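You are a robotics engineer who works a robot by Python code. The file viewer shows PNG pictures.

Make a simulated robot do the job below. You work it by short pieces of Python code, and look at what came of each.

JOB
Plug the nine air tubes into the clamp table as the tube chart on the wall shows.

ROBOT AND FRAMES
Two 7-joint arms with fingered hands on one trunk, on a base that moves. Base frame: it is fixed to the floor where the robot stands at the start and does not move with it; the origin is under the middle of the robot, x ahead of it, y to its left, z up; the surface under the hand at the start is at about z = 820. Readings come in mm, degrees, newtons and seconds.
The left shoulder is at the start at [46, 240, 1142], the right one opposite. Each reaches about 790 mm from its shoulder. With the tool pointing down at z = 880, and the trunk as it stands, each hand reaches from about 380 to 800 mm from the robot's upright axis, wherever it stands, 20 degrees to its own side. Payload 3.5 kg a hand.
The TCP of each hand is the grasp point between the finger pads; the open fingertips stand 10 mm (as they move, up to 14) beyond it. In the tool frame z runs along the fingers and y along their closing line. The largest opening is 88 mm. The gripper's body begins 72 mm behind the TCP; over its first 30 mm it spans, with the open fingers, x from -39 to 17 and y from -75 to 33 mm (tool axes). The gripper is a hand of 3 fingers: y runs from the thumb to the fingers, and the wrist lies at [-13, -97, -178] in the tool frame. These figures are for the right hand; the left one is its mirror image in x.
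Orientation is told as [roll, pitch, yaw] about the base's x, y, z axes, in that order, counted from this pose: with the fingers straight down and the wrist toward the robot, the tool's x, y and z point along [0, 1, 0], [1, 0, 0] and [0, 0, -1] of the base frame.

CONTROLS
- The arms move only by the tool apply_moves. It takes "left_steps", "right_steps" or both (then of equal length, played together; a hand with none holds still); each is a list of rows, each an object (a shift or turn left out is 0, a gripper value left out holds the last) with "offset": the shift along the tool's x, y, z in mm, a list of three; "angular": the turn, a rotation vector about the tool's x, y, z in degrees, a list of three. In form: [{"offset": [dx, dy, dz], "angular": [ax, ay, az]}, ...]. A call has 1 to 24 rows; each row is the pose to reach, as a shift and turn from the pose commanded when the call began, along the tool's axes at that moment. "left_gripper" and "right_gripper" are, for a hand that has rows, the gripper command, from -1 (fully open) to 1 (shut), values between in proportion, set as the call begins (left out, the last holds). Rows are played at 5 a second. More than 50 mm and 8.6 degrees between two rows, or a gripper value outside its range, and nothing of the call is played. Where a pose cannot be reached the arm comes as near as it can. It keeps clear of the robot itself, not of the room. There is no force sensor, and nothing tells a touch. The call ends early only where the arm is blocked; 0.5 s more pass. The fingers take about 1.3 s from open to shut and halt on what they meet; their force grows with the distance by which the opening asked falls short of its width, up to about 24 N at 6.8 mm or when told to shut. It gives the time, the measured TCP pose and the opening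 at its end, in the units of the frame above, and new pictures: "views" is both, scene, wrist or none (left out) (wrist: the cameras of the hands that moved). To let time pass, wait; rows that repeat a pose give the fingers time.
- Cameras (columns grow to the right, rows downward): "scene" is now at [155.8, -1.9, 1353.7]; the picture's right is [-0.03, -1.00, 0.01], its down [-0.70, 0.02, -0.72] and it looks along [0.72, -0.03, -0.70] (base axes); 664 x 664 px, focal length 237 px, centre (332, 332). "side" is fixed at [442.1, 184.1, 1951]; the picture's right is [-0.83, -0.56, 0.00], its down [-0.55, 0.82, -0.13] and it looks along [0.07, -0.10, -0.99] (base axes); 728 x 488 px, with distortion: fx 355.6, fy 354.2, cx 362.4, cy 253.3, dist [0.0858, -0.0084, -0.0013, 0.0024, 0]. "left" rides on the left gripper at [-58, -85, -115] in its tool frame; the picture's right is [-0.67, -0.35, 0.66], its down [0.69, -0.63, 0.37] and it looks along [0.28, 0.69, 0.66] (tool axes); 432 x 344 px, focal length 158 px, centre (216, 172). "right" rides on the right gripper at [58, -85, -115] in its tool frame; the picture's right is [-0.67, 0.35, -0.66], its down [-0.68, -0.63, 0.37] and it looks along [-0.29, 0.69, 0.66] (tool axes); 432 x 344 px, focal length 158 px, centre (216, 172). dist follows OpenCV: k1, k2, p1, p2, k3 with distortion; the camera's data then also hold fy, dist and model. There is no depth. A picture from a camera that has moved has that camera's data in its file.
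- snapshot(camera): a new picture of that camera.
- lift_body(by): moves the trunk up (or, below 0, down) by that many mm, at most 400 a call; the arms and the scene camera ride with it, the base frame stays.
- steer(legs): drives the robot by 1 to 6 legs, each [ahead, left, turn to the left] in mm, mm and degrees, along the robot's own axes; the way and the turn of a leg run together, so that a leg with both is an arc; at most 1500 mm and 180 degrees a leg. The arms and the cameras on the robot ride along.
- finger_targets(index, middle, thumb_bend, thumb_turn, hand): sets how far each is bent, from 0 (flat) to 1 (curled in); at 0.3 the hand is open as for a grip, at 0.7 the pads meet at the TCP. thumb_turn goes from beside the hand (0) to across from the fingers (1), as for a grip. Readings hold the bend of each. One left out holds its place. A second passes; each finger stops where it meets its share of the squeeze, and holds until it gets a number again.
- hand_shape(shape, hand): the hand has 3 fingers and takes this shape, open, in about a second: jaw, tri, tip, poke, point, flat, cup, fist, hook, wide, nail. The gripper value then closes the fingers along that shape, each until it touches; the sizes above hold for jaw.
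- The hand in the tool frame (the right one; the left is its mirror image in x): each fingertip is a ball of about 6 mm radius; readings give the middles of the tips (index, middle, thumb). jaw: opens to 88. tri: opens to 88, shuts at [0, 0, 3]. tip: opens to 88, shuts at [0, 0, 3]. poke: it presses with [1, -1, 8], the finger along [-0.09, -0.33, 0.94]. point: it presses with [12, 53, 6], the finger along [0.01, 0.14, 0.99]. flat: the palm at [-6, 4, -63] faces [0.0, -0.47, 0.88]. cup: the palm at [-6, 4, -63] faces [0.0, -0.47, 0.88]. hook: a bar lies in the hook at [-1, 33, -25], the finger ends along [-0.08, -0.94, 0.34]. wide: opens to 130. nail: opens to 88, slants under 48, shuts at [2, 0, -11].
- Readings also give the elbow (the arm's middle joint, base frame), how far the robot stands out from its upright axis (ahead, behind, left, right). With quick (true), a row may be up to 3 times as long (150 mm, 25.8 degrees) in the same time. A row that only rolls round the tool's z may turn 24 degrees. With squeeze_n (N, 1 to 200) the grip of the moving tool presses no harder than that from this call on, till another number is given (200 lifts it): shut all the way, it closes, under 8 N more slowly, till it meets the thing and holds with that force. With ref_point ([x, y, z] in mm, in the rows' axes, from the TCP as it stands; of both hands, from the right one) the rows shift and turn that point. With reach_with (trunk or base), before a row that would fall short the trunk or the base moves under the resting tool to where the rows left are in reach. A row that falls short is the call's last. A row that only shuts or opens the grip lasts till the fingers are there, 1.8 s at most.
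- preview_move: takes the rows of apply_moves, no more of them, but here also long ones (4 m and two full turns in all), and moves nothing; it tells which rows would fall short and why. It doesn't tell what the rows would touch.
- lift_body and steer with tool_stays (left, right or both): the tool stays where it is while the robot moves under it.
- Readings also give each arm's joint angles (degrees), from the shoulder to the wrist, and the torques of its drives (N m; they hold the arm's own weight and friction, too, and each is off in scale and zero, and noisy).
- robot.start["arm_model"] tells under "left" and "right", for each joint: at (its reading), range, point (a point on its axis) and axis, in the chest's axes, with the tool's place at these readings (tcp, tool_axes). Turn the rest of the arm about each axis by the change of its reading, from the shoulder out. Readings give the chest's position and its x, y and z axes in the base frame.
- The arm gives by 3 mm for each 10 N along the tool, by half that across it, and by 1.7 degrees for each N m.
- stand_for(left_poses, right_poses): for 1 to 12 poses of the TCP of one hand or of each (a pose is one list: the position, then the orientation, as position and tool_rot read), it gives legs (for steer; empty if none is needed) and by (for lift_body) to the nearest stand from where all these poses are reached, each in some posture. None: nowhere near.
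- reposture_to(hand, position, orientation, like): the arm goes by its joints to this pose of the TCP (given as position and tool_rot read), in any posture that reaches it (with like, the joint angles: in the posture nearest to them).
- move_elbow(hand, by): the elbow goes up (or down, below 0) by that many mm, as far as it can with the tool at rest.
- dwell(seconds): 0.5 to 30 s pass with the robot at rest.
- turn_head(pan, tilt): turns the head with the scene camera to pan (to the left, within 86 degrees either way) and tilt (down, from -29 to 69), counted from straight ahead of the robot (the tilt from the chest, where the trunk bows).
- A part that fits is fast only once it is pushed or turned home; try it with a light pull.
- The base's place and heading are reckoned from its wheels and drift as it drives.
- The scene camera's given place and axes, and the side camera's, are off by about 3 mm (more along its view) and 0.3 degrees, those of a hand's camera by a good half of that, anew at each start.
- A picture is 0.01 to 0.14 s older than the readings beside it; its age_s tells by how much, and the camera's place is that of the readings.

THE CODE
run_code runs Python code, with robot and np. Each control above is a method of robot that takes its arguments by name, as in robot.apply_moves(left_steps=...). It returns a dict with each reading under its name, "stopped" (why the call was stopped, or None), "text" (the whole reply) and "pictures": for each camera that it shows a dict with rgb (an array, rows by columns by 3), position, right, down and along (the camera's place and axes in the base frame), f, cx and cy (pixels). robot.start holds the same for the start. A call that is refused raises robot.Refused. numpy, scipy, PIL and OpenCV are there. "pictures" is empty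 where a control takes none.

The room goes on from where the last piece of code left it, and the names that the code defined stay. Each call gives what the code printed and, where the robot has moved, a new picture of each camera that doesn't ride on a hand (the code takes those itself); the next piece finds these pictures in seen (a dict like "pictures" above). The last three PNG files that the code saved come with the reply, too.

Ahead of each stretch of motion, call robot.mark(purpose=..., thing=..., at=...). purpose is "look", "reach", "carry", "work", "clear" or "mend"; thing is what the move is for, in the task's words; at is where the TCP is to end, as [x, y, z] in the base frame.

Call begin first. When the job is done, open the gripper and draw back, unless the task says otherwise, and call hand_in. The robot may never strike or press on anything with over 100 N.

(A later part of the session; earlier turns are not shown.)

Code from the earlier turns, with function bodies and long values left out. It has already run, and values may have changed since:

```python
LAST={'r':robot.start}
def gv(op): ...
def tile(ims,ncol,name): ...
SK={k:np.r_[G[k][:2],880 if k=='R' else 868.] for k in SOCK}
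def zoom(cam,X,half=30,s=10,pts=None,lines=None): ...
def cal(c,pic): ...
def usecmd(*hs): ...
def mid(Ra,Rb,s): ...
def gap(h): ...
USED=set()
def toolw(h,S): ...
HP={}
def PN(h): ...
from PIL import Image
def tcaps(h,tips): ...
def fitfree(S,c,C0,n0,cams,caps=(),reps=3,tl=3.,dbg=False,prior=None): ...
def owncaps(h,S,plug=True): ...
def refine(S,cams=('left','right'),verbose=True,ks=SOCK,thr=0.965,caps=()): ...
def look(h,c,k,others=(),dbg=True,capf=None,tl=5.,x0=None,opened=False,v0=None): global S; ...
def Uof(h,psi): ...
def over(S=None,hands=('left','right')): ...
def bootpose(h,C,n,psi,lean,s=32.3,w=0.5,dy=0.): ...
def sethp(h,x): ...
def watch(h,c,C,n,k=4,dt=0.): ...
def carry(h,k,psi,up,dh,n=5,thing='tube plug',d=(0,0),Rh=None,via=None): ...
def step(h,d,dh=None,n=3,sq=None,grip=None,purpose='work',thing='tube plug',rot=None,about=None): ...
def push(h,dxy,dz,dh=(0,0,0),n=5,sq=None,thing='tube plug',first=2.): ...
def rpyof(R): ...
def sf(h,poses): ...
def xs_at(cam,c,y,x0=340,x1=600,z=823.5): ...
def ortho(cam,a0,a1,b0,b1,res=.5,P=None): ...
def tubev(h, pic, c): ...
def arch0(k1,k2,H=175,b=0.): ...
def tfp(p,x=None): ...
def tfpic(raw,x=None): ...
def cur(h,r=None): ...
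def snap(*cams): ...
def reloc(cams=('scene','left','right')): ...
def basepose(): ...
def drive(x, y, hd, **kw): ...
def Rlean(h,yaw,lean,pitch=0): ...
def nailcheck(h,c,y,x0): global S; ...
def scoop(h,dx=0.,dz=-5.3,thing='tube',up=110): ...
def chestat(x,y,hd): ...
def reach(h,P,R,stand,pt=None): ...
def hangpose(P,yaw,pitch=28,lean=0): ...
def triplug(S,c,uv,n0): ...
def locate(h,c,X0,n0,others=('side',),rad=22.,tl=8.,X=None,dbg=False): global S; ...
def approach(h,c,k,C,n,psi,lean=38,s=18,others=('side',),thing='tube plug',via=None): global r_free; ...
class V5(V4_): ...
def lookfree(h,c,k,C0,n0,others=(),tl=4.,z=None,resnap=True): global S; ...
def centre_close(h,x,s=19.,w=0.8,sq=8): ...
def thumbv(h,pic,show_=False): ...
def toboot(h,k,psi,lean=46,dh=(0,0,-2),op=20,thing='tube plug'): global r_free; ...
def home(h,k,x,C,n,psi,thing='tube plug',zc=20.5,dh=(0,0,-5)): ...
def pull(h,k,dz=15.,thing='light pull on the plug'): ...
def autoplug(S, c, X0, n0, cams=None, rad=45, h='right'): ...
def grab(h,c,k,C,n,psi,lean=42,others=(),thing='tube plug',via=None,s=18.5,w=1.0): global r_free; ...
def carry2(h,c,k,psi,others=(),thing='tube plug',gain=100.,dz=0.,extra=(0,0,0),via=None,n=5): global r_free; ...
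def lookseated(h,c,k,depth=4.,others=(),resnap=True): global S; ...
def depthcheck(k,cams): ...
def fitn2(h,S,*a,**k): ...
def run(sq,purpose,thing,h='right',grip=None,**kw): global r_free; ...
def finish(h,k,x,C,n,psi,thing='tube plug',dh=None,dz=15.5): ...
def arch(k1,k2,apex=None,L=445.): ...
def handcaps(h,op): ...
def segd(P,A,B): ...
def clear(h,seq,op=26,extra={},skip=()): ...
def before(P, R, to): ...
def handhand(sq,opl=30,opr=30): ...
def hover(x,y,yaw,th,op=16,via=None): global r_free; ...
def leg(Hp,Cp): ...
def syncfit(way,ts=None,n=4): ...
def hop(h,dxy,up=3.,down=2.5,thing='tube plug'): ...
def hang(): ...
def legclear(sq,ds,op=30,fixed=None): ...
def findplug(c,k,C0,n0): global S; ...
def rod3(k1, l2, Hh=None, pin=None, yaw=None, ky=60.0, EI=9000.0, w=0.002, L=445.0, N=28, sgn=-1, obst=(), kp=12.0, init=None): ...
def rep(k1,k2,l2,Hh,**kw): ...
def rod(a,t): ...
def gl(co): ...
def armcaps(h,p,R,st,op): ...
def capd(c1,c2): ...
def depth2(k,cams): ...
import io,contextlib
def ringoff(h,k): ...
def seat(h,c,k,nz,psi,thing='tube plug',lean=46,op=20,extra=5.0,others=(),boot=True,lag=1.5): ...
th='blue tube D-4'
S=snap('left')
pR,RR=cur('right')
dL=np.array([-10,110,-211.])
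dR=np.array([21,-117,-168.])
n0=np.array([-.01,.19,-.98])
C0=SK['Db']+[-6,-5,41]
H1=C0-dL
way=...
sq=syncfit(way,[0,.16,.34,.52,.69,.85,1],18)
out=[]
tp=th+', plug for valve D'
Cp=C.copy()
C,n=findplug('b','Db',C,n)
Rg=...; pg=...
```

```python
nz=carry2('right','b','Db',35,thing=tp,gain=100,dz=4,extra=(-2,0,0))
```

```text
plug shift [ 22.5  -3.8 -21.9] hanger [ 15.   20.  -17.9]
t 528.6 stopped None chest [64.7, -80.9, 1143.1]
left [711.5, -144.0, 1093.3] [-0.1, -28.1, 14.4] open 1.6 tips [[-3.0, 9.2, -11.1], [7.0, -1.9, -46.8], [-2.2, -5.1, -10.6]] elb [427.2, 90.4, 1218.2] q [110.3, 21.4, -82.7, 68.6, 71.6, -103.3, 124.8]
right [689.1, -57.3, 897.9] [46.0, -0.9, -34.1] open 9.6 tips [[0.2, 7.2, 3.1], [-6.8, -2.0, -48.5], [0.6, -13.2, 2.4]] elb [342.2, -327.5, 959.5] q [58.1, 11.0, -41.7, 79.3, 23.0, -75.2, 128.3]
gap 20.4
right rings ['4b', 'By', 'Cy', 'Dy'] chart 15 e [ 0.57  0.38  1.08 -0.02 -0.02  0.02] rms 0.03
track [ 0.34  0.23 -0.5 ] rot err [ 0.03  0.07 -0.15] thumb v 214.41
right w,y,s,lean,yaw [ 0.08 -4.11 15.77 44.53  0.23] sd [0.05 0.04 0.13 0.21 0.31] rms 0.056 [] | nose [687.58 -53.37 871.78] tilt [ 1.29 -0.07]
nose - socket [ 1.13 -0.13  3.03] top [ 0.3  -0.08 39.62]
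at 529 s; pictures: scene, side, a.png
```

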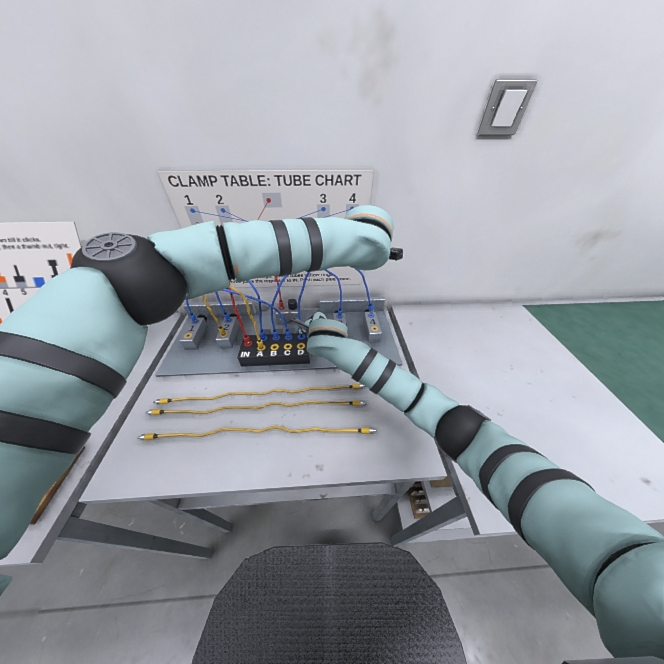

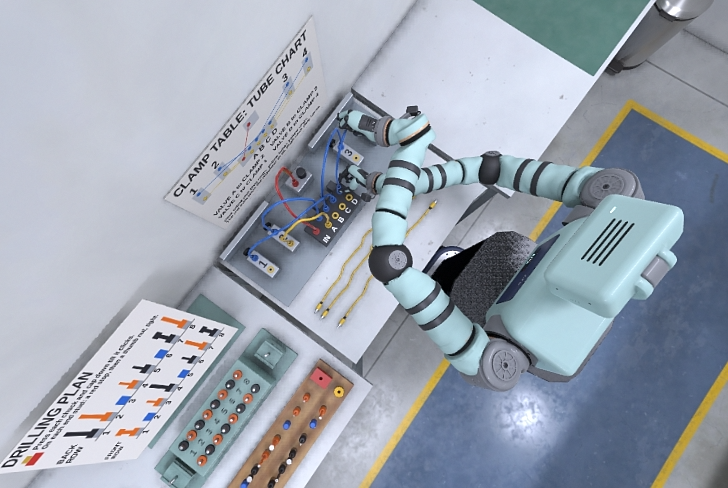

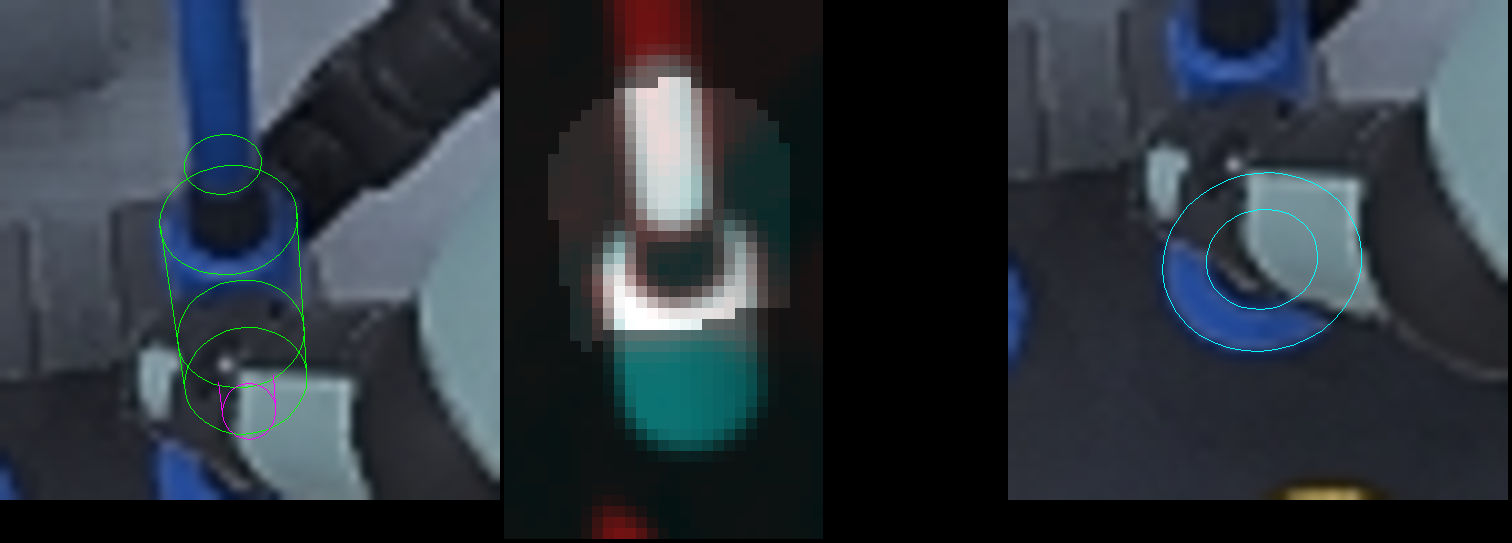

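```python
ok=seat('right','b','Db',nz+[.45,-.3,0],35,thing=tp);print(ok)
```

```text
t 530.8 F [-0.3  0.   4.8] gap 20.6
right rings ['4b', 'By', 'Cy', 'Dy'] chart 13 e [ 0.03 -0.02  0.37  0.1  -0.09 -0.05] rms 0.02
track [-0.03 -0.47  1.77] rot err [ 0.11  0.02 -0.13] thumb v 213.95
right w,y,s,lean,yaw [ 0.5  -3.63 14.97 43.79 -1.52] sd [0.05 0.04 0.12 0.21 0.31] rms 0.056 [] | nose [685.44 -53.37 866.83] tilt [-0.54  0.38]
nose - socket [-1.02 -0.12 -1.92] top [-0.67 -0.36 34.67]
NOT SEATED
False
at 531 s; pictures: scene, side, a.png
```

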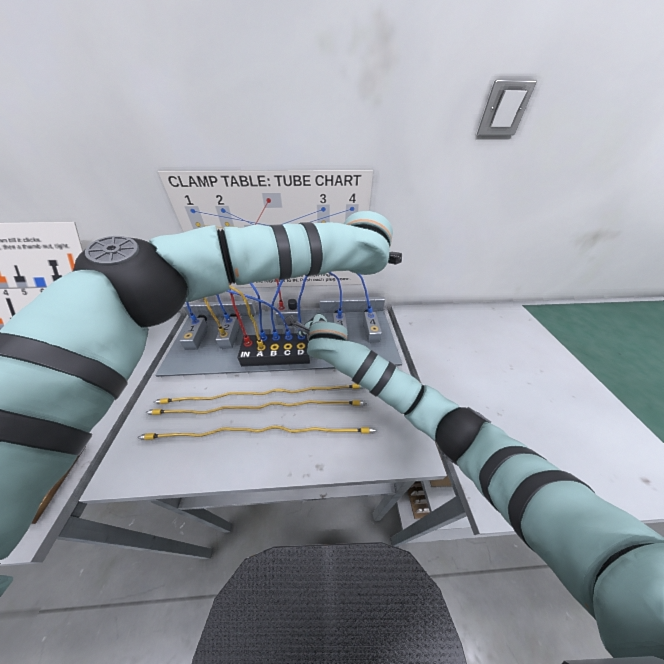

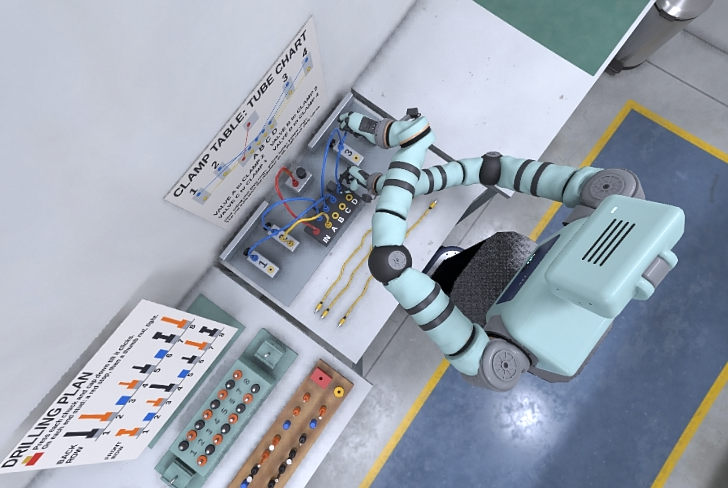

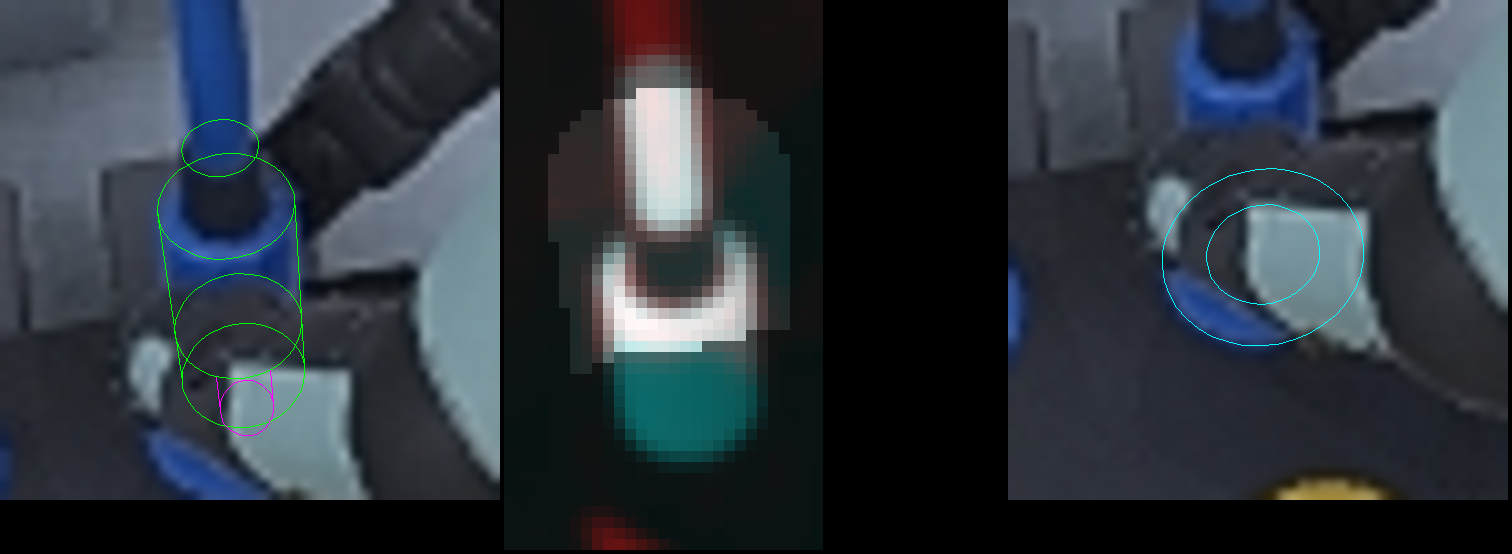

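```python
S=snap('right','left','side','scene');refine(S,['left','right','scene'],caps=owncaps('right',S),thr=.955,verbose=False)
p,R=toolw('right',S);caps=[(p+R@A,p+R@B,rr) for A,B,rr in tcaps('right',LAST['r']['right_fingertips'])]
n0=R@HP['right']['n'];C0=p+R@(HP['right']['sh']-17.3*HP['right']['n'])
C,n,ims=fitfree(S,'b',C0,n0,['right','left'],caps,dbg=True,tl=8,reps=3);print('nose',C+27.6*n-SK['Db'])
tile(ims[:2]+[zoom(cal(k,S[k]),SK['Db']+[0,0,25],20,12) for k in('left','side','scene')],3,'a.png')
```

```text
centre [685.6  -53.51 893.86] dir [-0.04  0.01 -1.  ] nose [684.38 -53.14 866.29] sd [0.13 0.04 0.07 0.12 0.34] rms 0.058 ['right', 'left']
nose [-2.1  0.1 -2.5]
at 531 s; pictures: a.png
```

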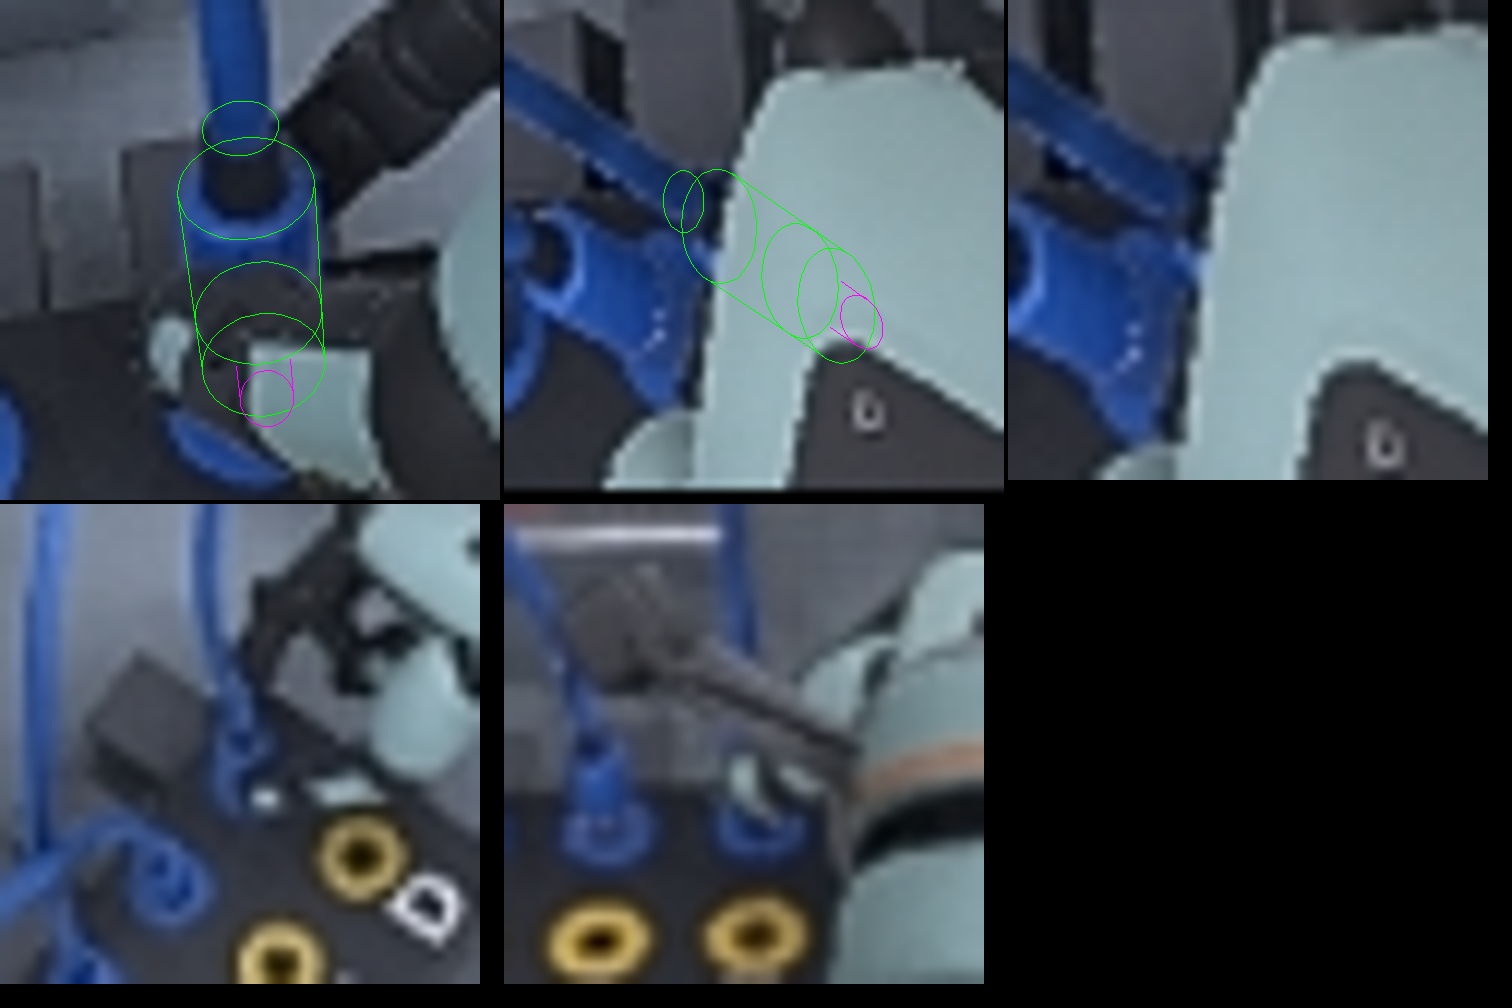

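```python
step('right',[.9,0,-.8],[.9,0,-.5],thing=tp,n=2)
nz=look('right','b','Db',x0=HP['right']['x'],tl=8.)
if nz[2]<-2: r=toboot('right','Db',35,op=20,dh=(0,0,-1),thing=tp);print('to boot')
```

```text
t 531.7 None pos [687.0, -56.1, 893.2] cmd [688.1 -57.3 891.7] F [-1.5 -0.5  5.5] gap 21.2 [[0.2, 7.2, 3.1], [-6.8, -2.0, -48.5], [2.0, -13.9, 2.2]]
right rings ['4b', 'By', 'Cy', 'Dy'] chart 13 e [-0.9  -0.33 -0.53  0.11 -0.02 -0.03] rms 0.02
track [-0.2  -0.67  1.82] rot err [ 0.12 -0.01 -0.12] thumb v 213.76
right w,y,s,lean,yaw [ 0.93 -3.36 15.2  43.48 -3.  ] sd [0.05 0.04 0.12 0.21 0.3 ] rms 0.059 [] | nose [686.02 -53.09 865.86] tilt [-1.9   0.96]
nose - socket [-0.43  0.15 -2.89] top [ 0.79 -0.46 33.69]
to boot
at 533 s; pictures: scene, side, a.png
```

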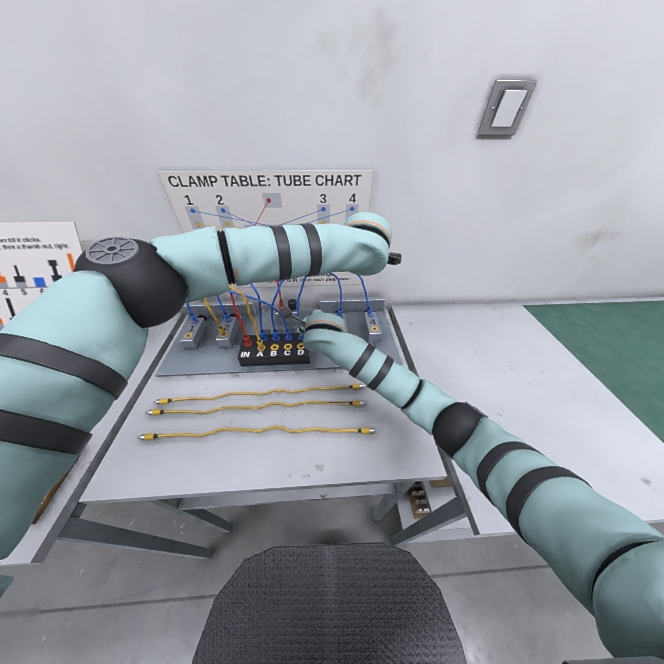

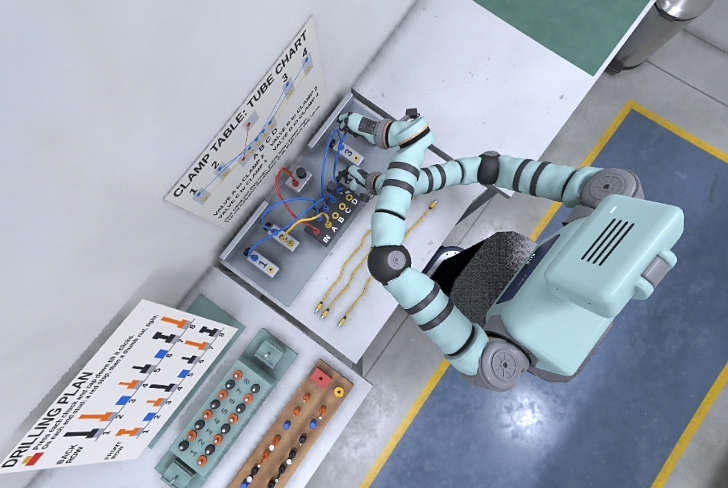

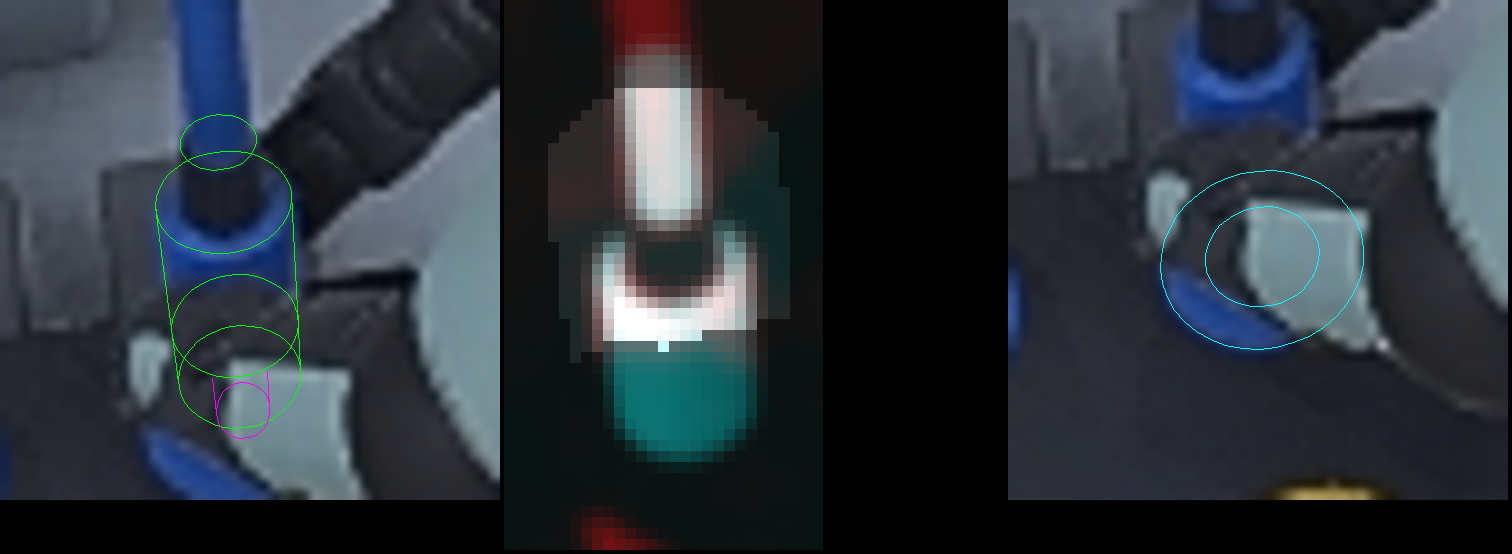

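```python
C,n,x=lookseated('right','b','Db')
```

```text
start tilt 2.0
centre [688.46 -52.57 892.2 ] dir [-0.07 -0.03 -1.  ] nose [686.44 -53.37 864.69] sd [0.08 0.03 0.14 0.09 0.18] rms 0.06 ['right']
nose-socket [-0.  -0.1 -4.1] boot [ 3.1  1.1 38.4] pinch [-0.2 -0.2 38.8] track [ 0.1  0.3 -0.3]
w,y,s,lean,yaw [ 3.   2.  32.4 42.1 -2.3]
at 533 s; pictures: a.png
```

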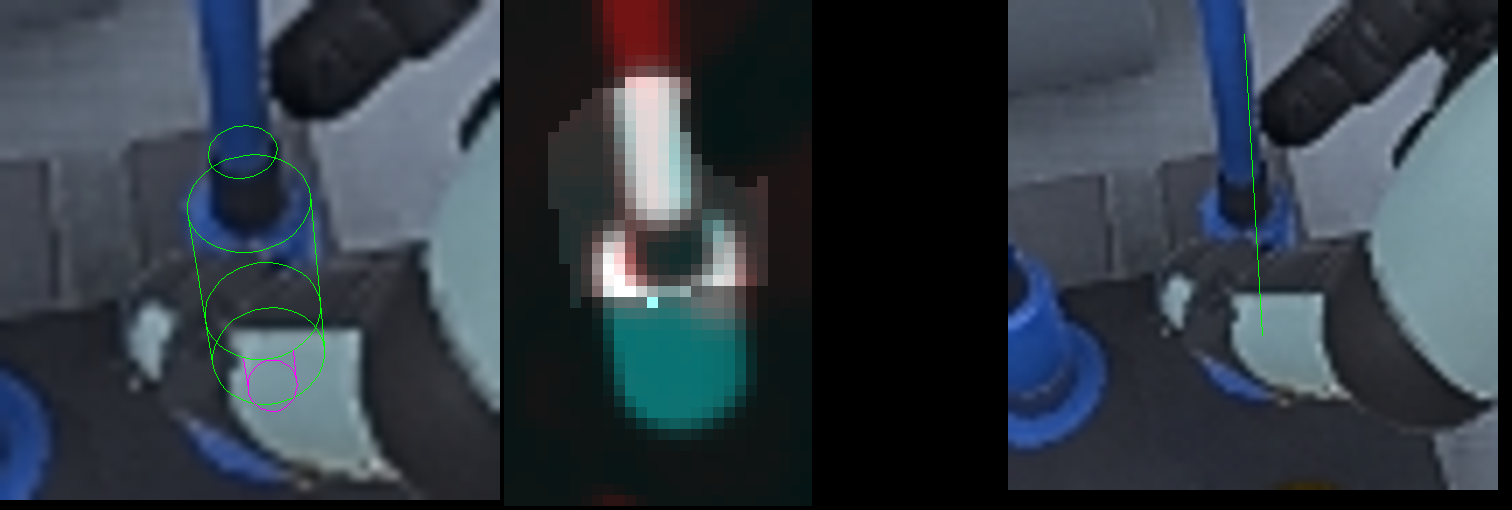

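```python
okf=finish('right','Db',x,C,n,35,thing=tp);print(okf,gap('left'));i0=np.array(Image.open('a.png'));Image.fromarray(i0).save('b.png')
C2,n2=findplug('b','4b',SK['4b']+[-10,10,40],[.1,-.3,-.95])
```

```text
closed 534.7 0.0 14.6 [[1.0, 4.6, 4.8], [-7.2, -2.9, -42.2], [0.7, -9.8, 2.7]]
t 536.9 None pos [684.1, -56.3, 901.1] cmd [685.  -55.6 891.7] F [ 2.9 -0.2 22.3] gap 14.6 [[1.0, 4.6, 4.8], [-7.4, -1.8, -48.9], [0.7, -9.8, 2.7]]
pinch [-0.7 -2.1 31.4] thumb v 209.1 F [ 2.  -0.7 22.3] gap 14.6
t 538.3 None pos [685.6, -56.1, 906.3] cmd [684.8 -55.8 907.2] F [ 0.8 -0.9 -3.9] gap 14.6 [[3.3, 4.9, 4.6], [-7.4, -1.8, -48.9], [0.6, -9.3, 2.9]]
pinch [-0.  -0.1 36.4] thumb v 208.7 F [ 0.9 -0.8 -3.9] gap 14.6
True 14.6
tri [ 732.6 -257.5  907.9] [2.1 1.6 1.1] ['scene', 'left', 'right']
centre [ 733.88 -257.74  909.13] dir [ 0.09 -0.25 -0.96] nose [ 736.4  -264.76  882.56] sd [0.08 0.12 0.08 0.23 0.18] rms 0.052 ['scene', 'right']
plug - socket [-27.   14.2  40.4] from hanger [  31.6 -109.5 -183.4]
w,y,s,lean,yaw [-140.4  144.2   69.8   36.7   12.9]
at 539 s; pictures: scene, side, b.png, a.png
```

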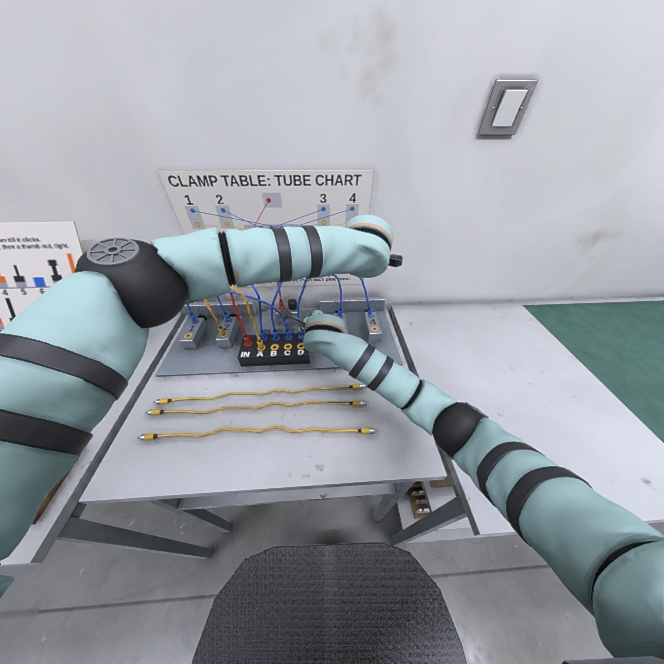

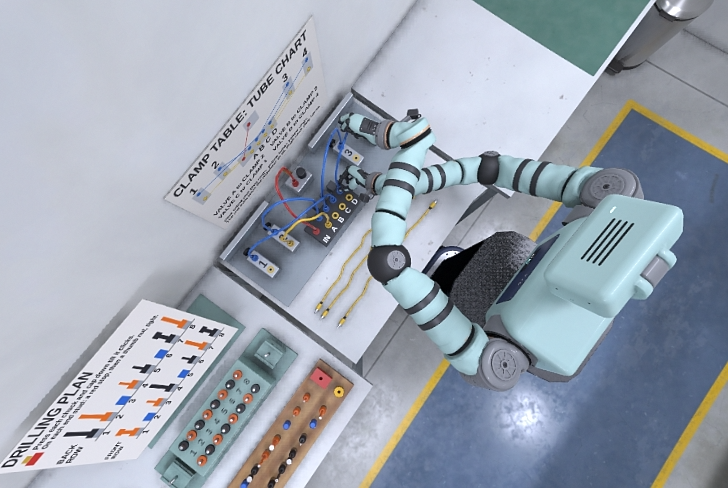

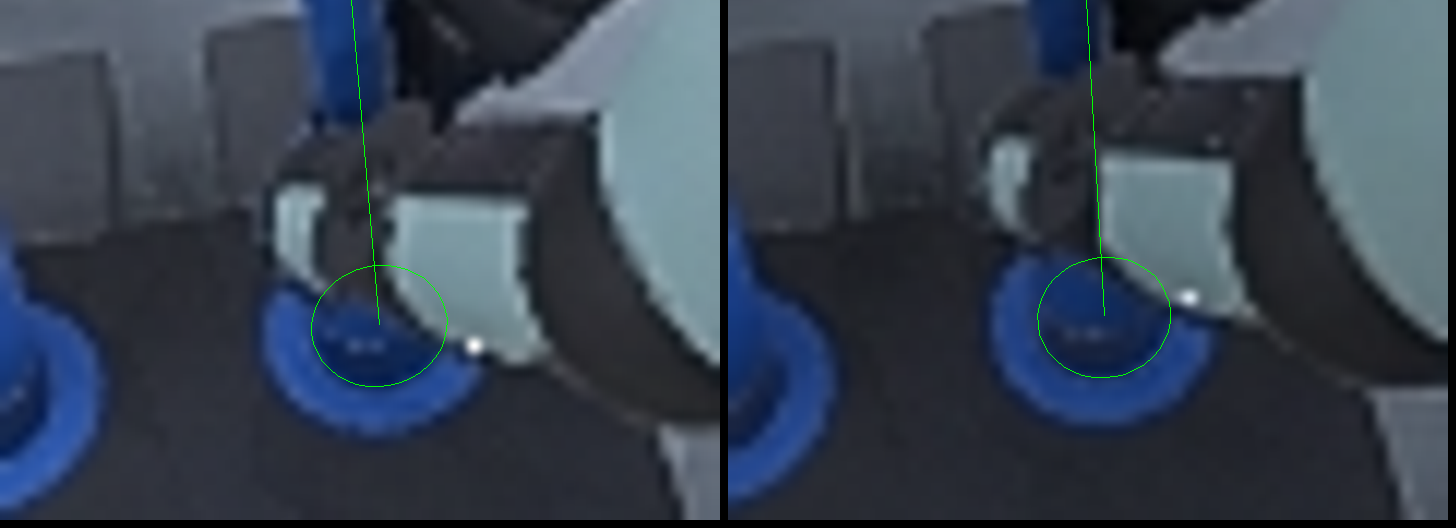

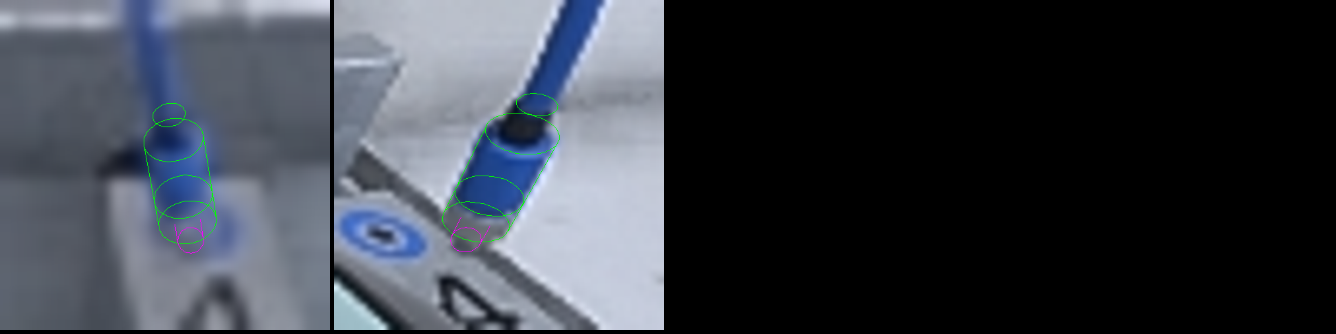

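```python
USED.add('Db');usecmd('left','right');H=hang();print(H,C2-H,n2.round(2))
kw=dict(kp=3000,ky=3000,yaw=16)
for l2 in(205,210,215):
    a=rod3('Db',l2,H,**kw);print(l2,(a['C']-H).round(0),a['n'].round(2))
for Hh in((735,-182,1080),(735,-182,1072),(733,-178,1076),(738,-188,1076),(722,-170,1088)): rep('Db','4b',212,Hh,**kw)
```

```text
[ 701.1 -149.1 1091.8] [  32.8 -108.6 -182.6] [ 0.1 -0.2 -1. ]
205 [  33. -115. -171.] [ 0.1 -0.2 -1. ]
210 [  33. -115. -177.] [ 0.1 -0.2 -1. ]
215 [  33. -114. -183.] [ 0.1 -0.2 -1. ]
Db > 4b l2 212 H [ 735. -182. 1080.] free: plug-socket [  6. -24.  31.] n [0.07, -0.23] | pinned tilt [ 0. -1.] Fp [-0.1  0.3  0.4] FH [ 1.3 -3.   5.6]
Db > 4b l2 212 H [ 735. -182. 1072.] free: plug-socket [  7. -25.  24.] n [0.07, -0.23] | pinned tilt [-1.  4.] Fp [-0.1  0.4  1.1] FH [ 0.5 -1.3  2. ]
Db > 4b l2 212 H [ 733. -178. 1076.] free: plug-socket [  5. -21.  28.] n [0.07, -0.23] | pinned tilt [ 0. -0.] Fp [-0.1  0.3  0.6] FH [ 0.5 -1.2  2.7]
Db > 4b l2 212 H [ 738. -188. 1076.] free: plug-socket [  9. -30.  27.] n [0.07, -0.23] | pinned tilt [-2.  5.] Fp [-0.1  0.4  0.9] FH [ 1.6 -4.   5.7]
Db > 4b l2 212 H [ 722. -170. 1088.] free: plug-socket [ -6. -12.  39.] n [0.07, -0.23] | pinned tilt [  7. -14.] Fp [ 0.5 -1.  -3.4] FH [-0.1 -0.3  7.9]
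at 539 s; pictures: none, as the robot has not moved
```

```python
usecmd('left','right');pR,RR=cur('right');pL,RL=cur('left');U=Uof('right',35);dR=C2-hang();C0,n0=C2.copy(),n2.copy()
pg,Rg,W=bootpose('right',C0,n0,35,42,s=18,w=34)
way={'right':[(pR-30*U+[0,0,6],RR),(np.array([648,-180,926.]),mid(RR,Rg,.35)),(np.array([675,-275,924.]),mid(RR,Rg,.8)),(pg,Rg)]}
sq=syncfit(way,[0,.16,.47,.78,1],9);sq={'right':[(pR+[0,0,-1],RR)]+sq['right']}
clear('right',sq['right'],34);handhand(sq,4,34);legclear({**sq,'left':[(pL,RL)]*len(sq['right'])},[dR],34,fixed='Db');tp=th+', plug for clamp 4'
r=run(sq,'reach',tp,grip={'right':gv(34)})
```

```text
right clearance (mm,row,part) {'R': (119.1, 1, 2), 'Ab': (88.7, 0.3, 0), 'Ay': (82.6, 1, 9), 'Bb': (52.7, 0.3, 0), 'Cb': (21.7, 0.3, 0)}
hand-hand (61.0, 4, 8, 9)
leg clearance [[115, 113, 109, 87, 61, 46, 38, 33, 29, 29], [14, 15, 35, 70, 111, 136, 142, 139, 131, 126]]
t 542.5 stopped None chest [64.7, -81.4, 1142.3]
left [708.0, -144.6, 1082.2] [0.0, -28.1, 14.4] open 0.4 tips [[-3.5, 8.4, -10.4], [7.2, -2.4, -48.4], [-1.3, -6.0, -10.8]] elb [429.9, 91.5, 1215.3] q [109.2, 21.3, -83.2, 69.8, 70.9, -103.9, 126.4]
right [712.3, -284.7, 914.9] [39.0, -12.7, -35.1] open 33.9 tips [[-0.5, 23.5, 3.1], [-8.4, -3.0, -39.8], [0.3, -24.7, 3.0]] elb [304.2, -477.0, 982.2] q [50.4, 39.2, -36.3, 91.0, 29.8, -65.3, 112.2]
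left gap 14.6
at 543 s; pictures: scene, side
```

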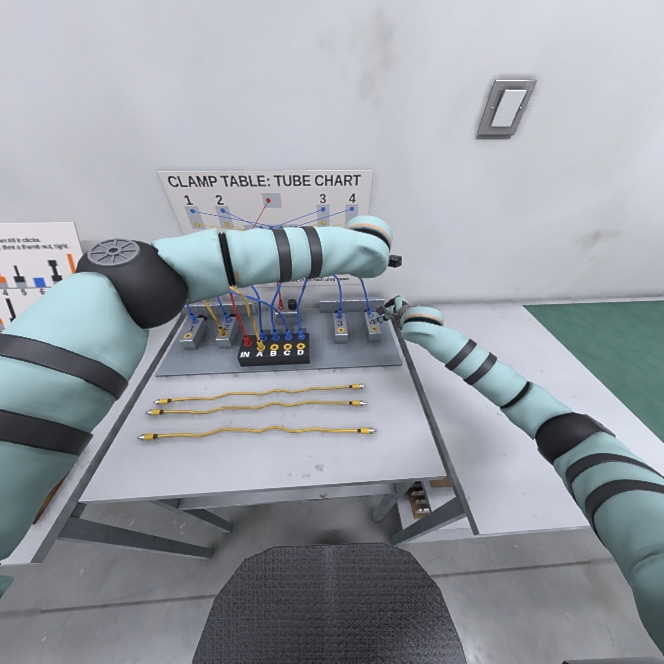

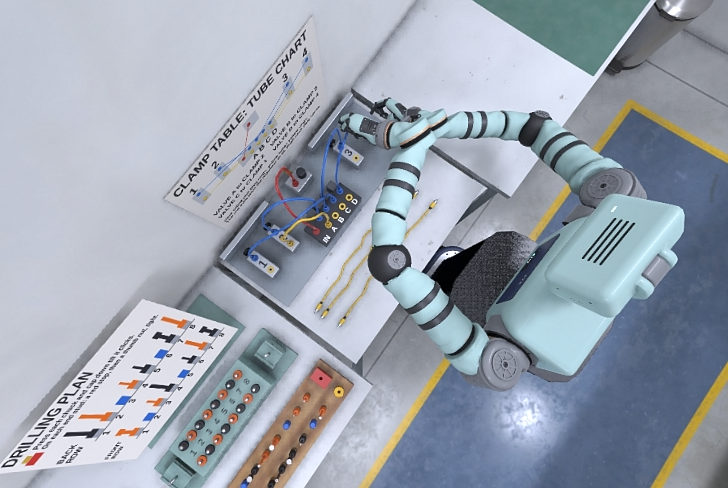

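```python
C,n=findplug('b','4b',C0,n0);i0=np.array(Image.open('a.png'));ims=[]
for k,cams in(('Db',['left']),('Cb',['left']),('Db',['scene']),('Cb',['scene']),('1b',['scene'])):
    with contextlib.redirect_stdout(io.StringIO()):
        try: d_,i_=depth2(k,cams)
        except Exception as e: d_,i_=None,[]
    print(k,cams,d_);ims+=i_
tile(ims,5,'b.png')
```

```text
tri [ 728.6 -256.7  911.8] [2.2 0.6 2. ] ['scene', 'left', 'right']
centre [ 729.88 -256.24  911.75] dir [ 0.12 -0.25 -0.96] nose [ 733.14 -263.21  885.24] sd [0.15 0.04 0.14 0.1  0.27] rms 0.045 ['scene', 'right']
plug - socket [-31.   15.7  43. ] from hanger [  27.5 -107.5 -179.9]
w,y,s,lean,yaw [32.1 -3.2 14.4 43.   1.4]
Db ['left'] 19.2
Cb ['left'] 18.2
Db ['scene'] 19.8
Cb ['scene'] 19.5
1b ['scene'] 19.6
at 543 s; pictures: a.png, b.png
```

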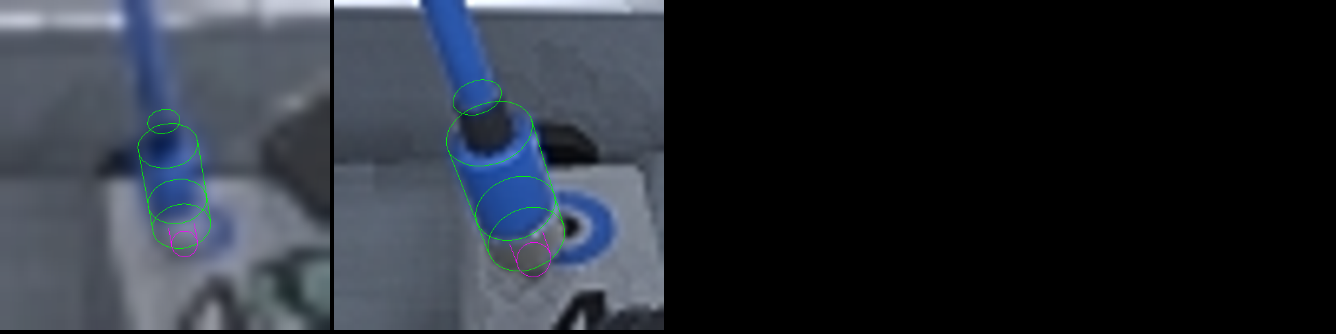

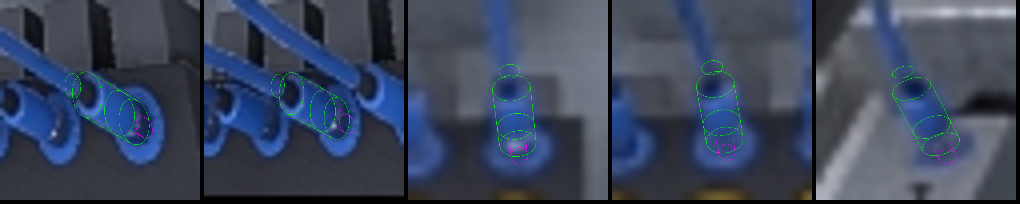

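```python
C=.45*C+.55*C0
C2,n2,x=grab('right','b','4b',C,n,35,lean=42,others=(),thing=tp,w=0.)
```

```text
elbow [321.5, -451.0, 980.6]
centre [ 730.57 -255.56  910.32] dir [ 0.07 -0.25 -0.97] nose [ 732.45 -262.55  883.69] sd [0.15 0.04 0.04 0.12 0.49] rms 0.054 ['right']
nose-socket [-28.44   9.42  14.94] top [-30.93  18.68  50.26] pinch [-29.37  15.59  42.9 ] track [-0.42  0.38  0.18]
w,y,s,lean,yaw [ 0.3 -1.5 18.3 40.2 -2.5]
closed 545.1 8.3 19.6 [[1.6, 8.7, 3.0], [-8.2, -3.4, -41.0], [0.2, -10.8, 1.5]]
right rings ['3y', '4y'] chart 6 e [-0.52  0.07 -1.21  0.06  0.    0.  ] rms 0.22
track [-0.64 -0.27  0.94] rot err [-0.03 -0.01  0.25] thumb v 212.03
right w,y,s,lean,yaw [ 2.37 -1.61 19.95 42.43 -1.21] sd [0.06 0.05 0.12 0.27 0.34] rms 0.063 [] | nose [ 733.63 -260.26  882.25] tilt [  6.13 -13.47]
nose - socket [-27.26  11.7   13.5 ] top [-31.18  20.3   48.86]
at 545 s; pictures: scene, side, a.png
```

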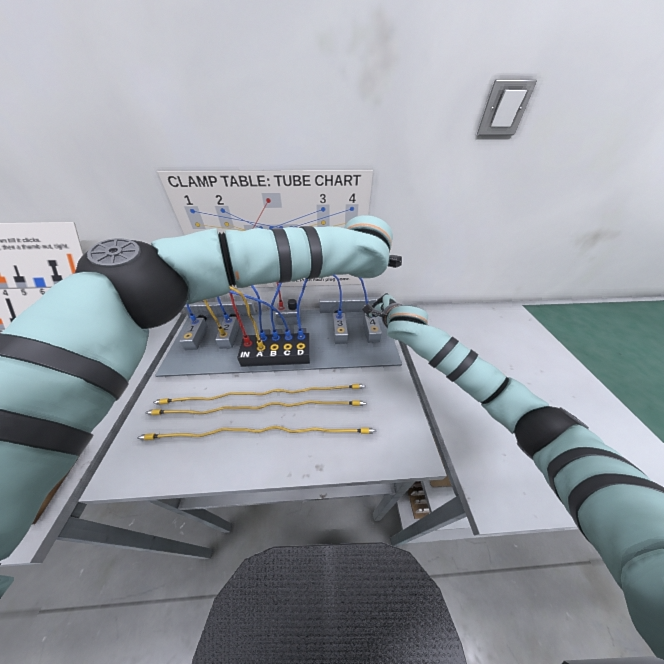

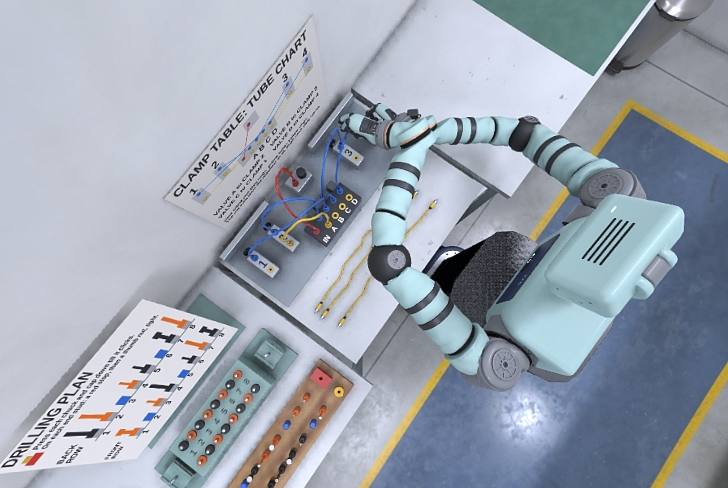

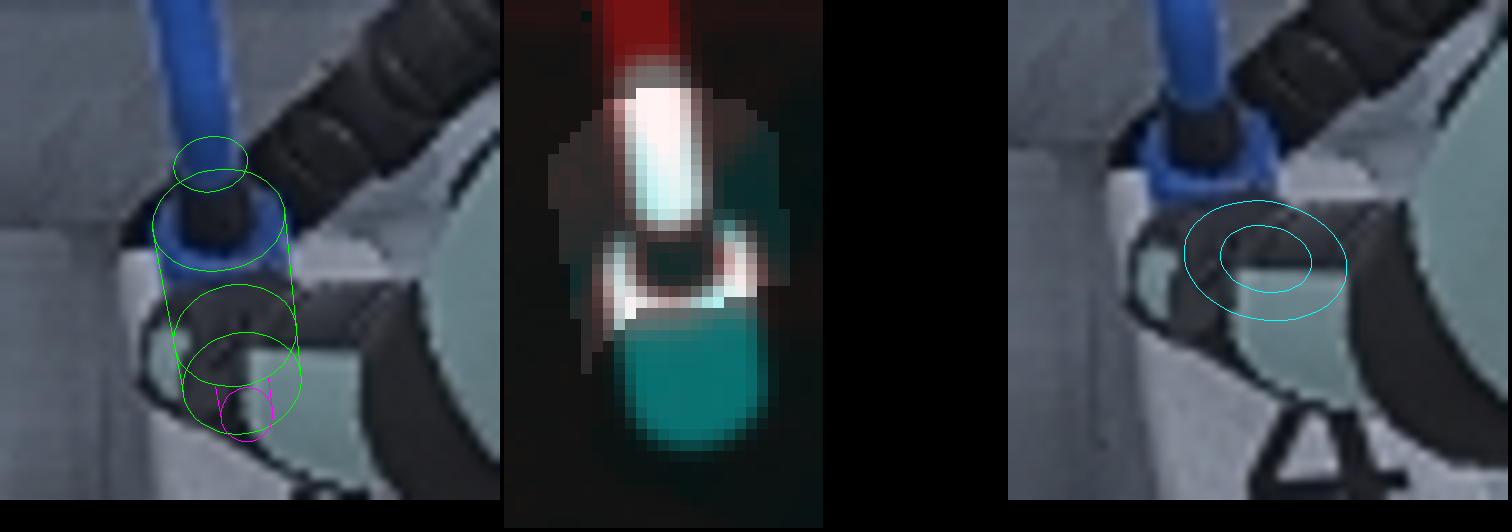

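```python
usecmd('left','right');dh=np.array([732,-176,1081.])-hang();print(dh)
r=carry('right','4b',35,3.,dh,thing=tp,n=6);r_free=r
nz=look('right','b','4b',others=('left',),x0=HP['right']['x'],tl=8.);ringoff('right','4b')
```

```text
[ 30.9 -26.9 -10.8]
t 547.7 stopped None chest [65.1, -81.4, 1142.0]
left [738.3, -170.2, 1071.0] [0.0, -28.1, 14.4] open 0.9 tips [[-3.5, 8.4, -10.4], [7.2, -2.4, -48.4], [-1.3, -6.0, -10.8]] elb [417.4, 46.7, 1198.6] q [109.1, 12.0, -83.4, 51.9, 66.2, -94.0, 117.3]
right [761.7, -275.8, 903.2] [47.5, -1.0, -33.5] open 0.0 tips [[2.5, 2.9, 3.2], [-6.8, -2.2, -46.6], [-0.3, -5.6, 2.0]] elb [336.0, -450.7, 1006.8] q [58.1, 36.6, -38.6, 71.3, 44.4, -47.9, 101.9]
gap 9.0
right rings ['4b'] chart 6 e [ 0.21  0.15  0.28 -0.03 -0.04 -0.12] rms 0.22
left rings [] chart 7 e [-0.39  0.04 -0.17  0.06 -0.06 -0.01] rms 0.04
track [0.01 0.03 0.44] rot err [0.05 0.09 0.02] thumb v 205.94
no plug seen
nose - socket [0.27 0.19 2.98] top [ 0.33  0.16 39.58]
ring 4b [([-0.01, -0.06], np.float64(0.988)), ([-0.03, -0.05], np.float64(0.986)), ([-0.05, -0.04], np.float64(0.983))]
at 548 s; pictures: scene, side, a.png
```

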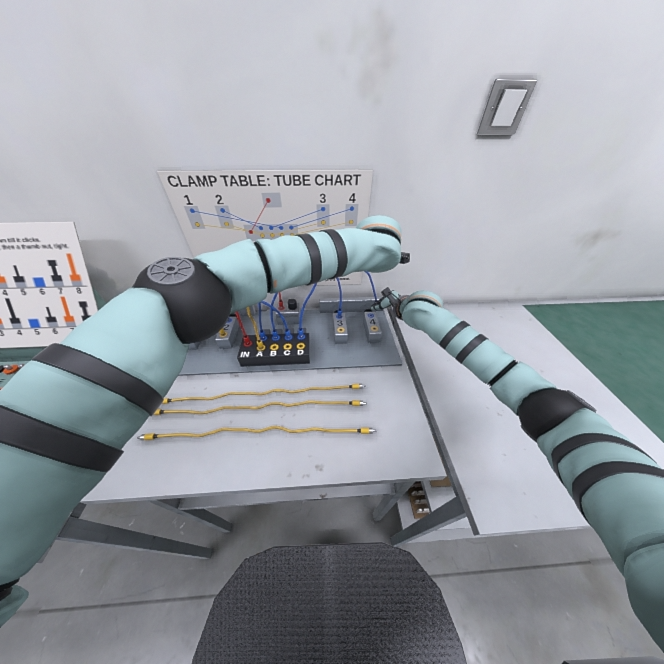

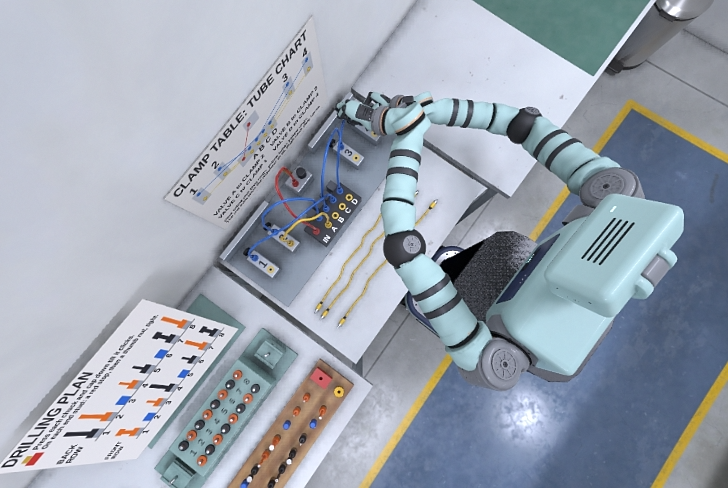

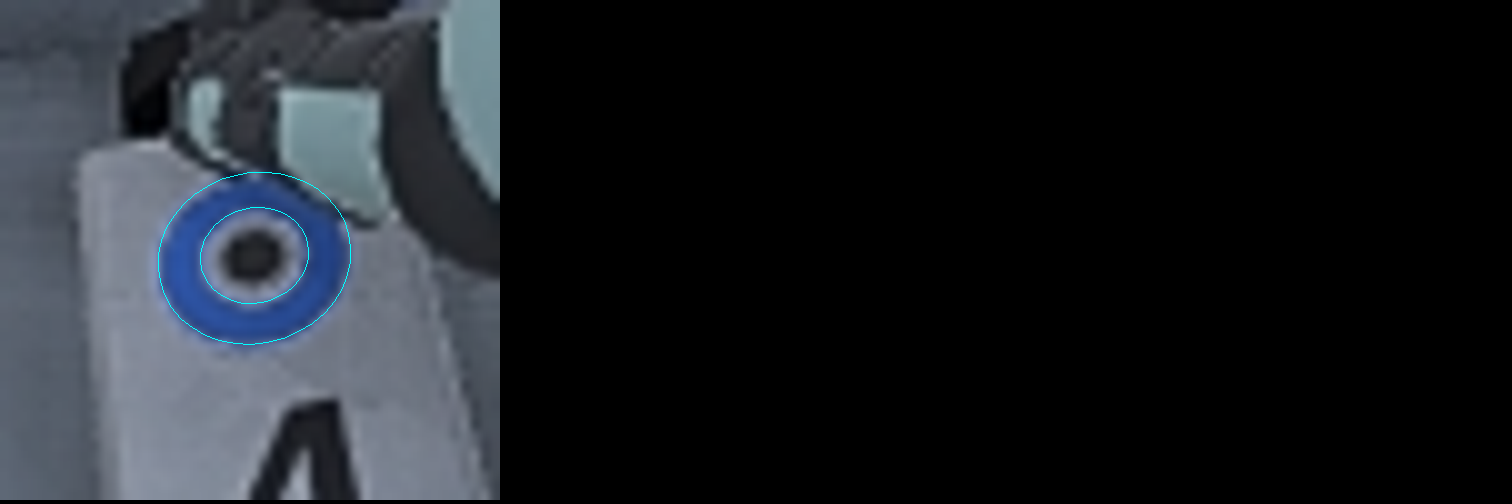

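```python
C,n=findplug('b','4b',SK['4b']+[8,-12,30],[.1,-.25,-.96]);over(S);
```

```text
no plug {'scene': [(371.2, 315.8, 2.2, 679.4, 750.1), (374.8, 293.8, 1.2, 1280.3, 749.9)], 'side': [], 'left': [(414.2, 246.8, 3.3, 499.3, 271.8), (410.5, 209.5, 3.1, 507.5, 272.6), (374.8, 193.5, 3.1, 461.2, 269.4)], 'right': [(202.5, 160.8, 3.4, 291.6, 160.6), (206.8, 168.2, 3.1, 317.0, 162.4), (210.8, 175.2, 3.1, 316.6, 163.7)]}
at 548 s; pictures: b.png
```

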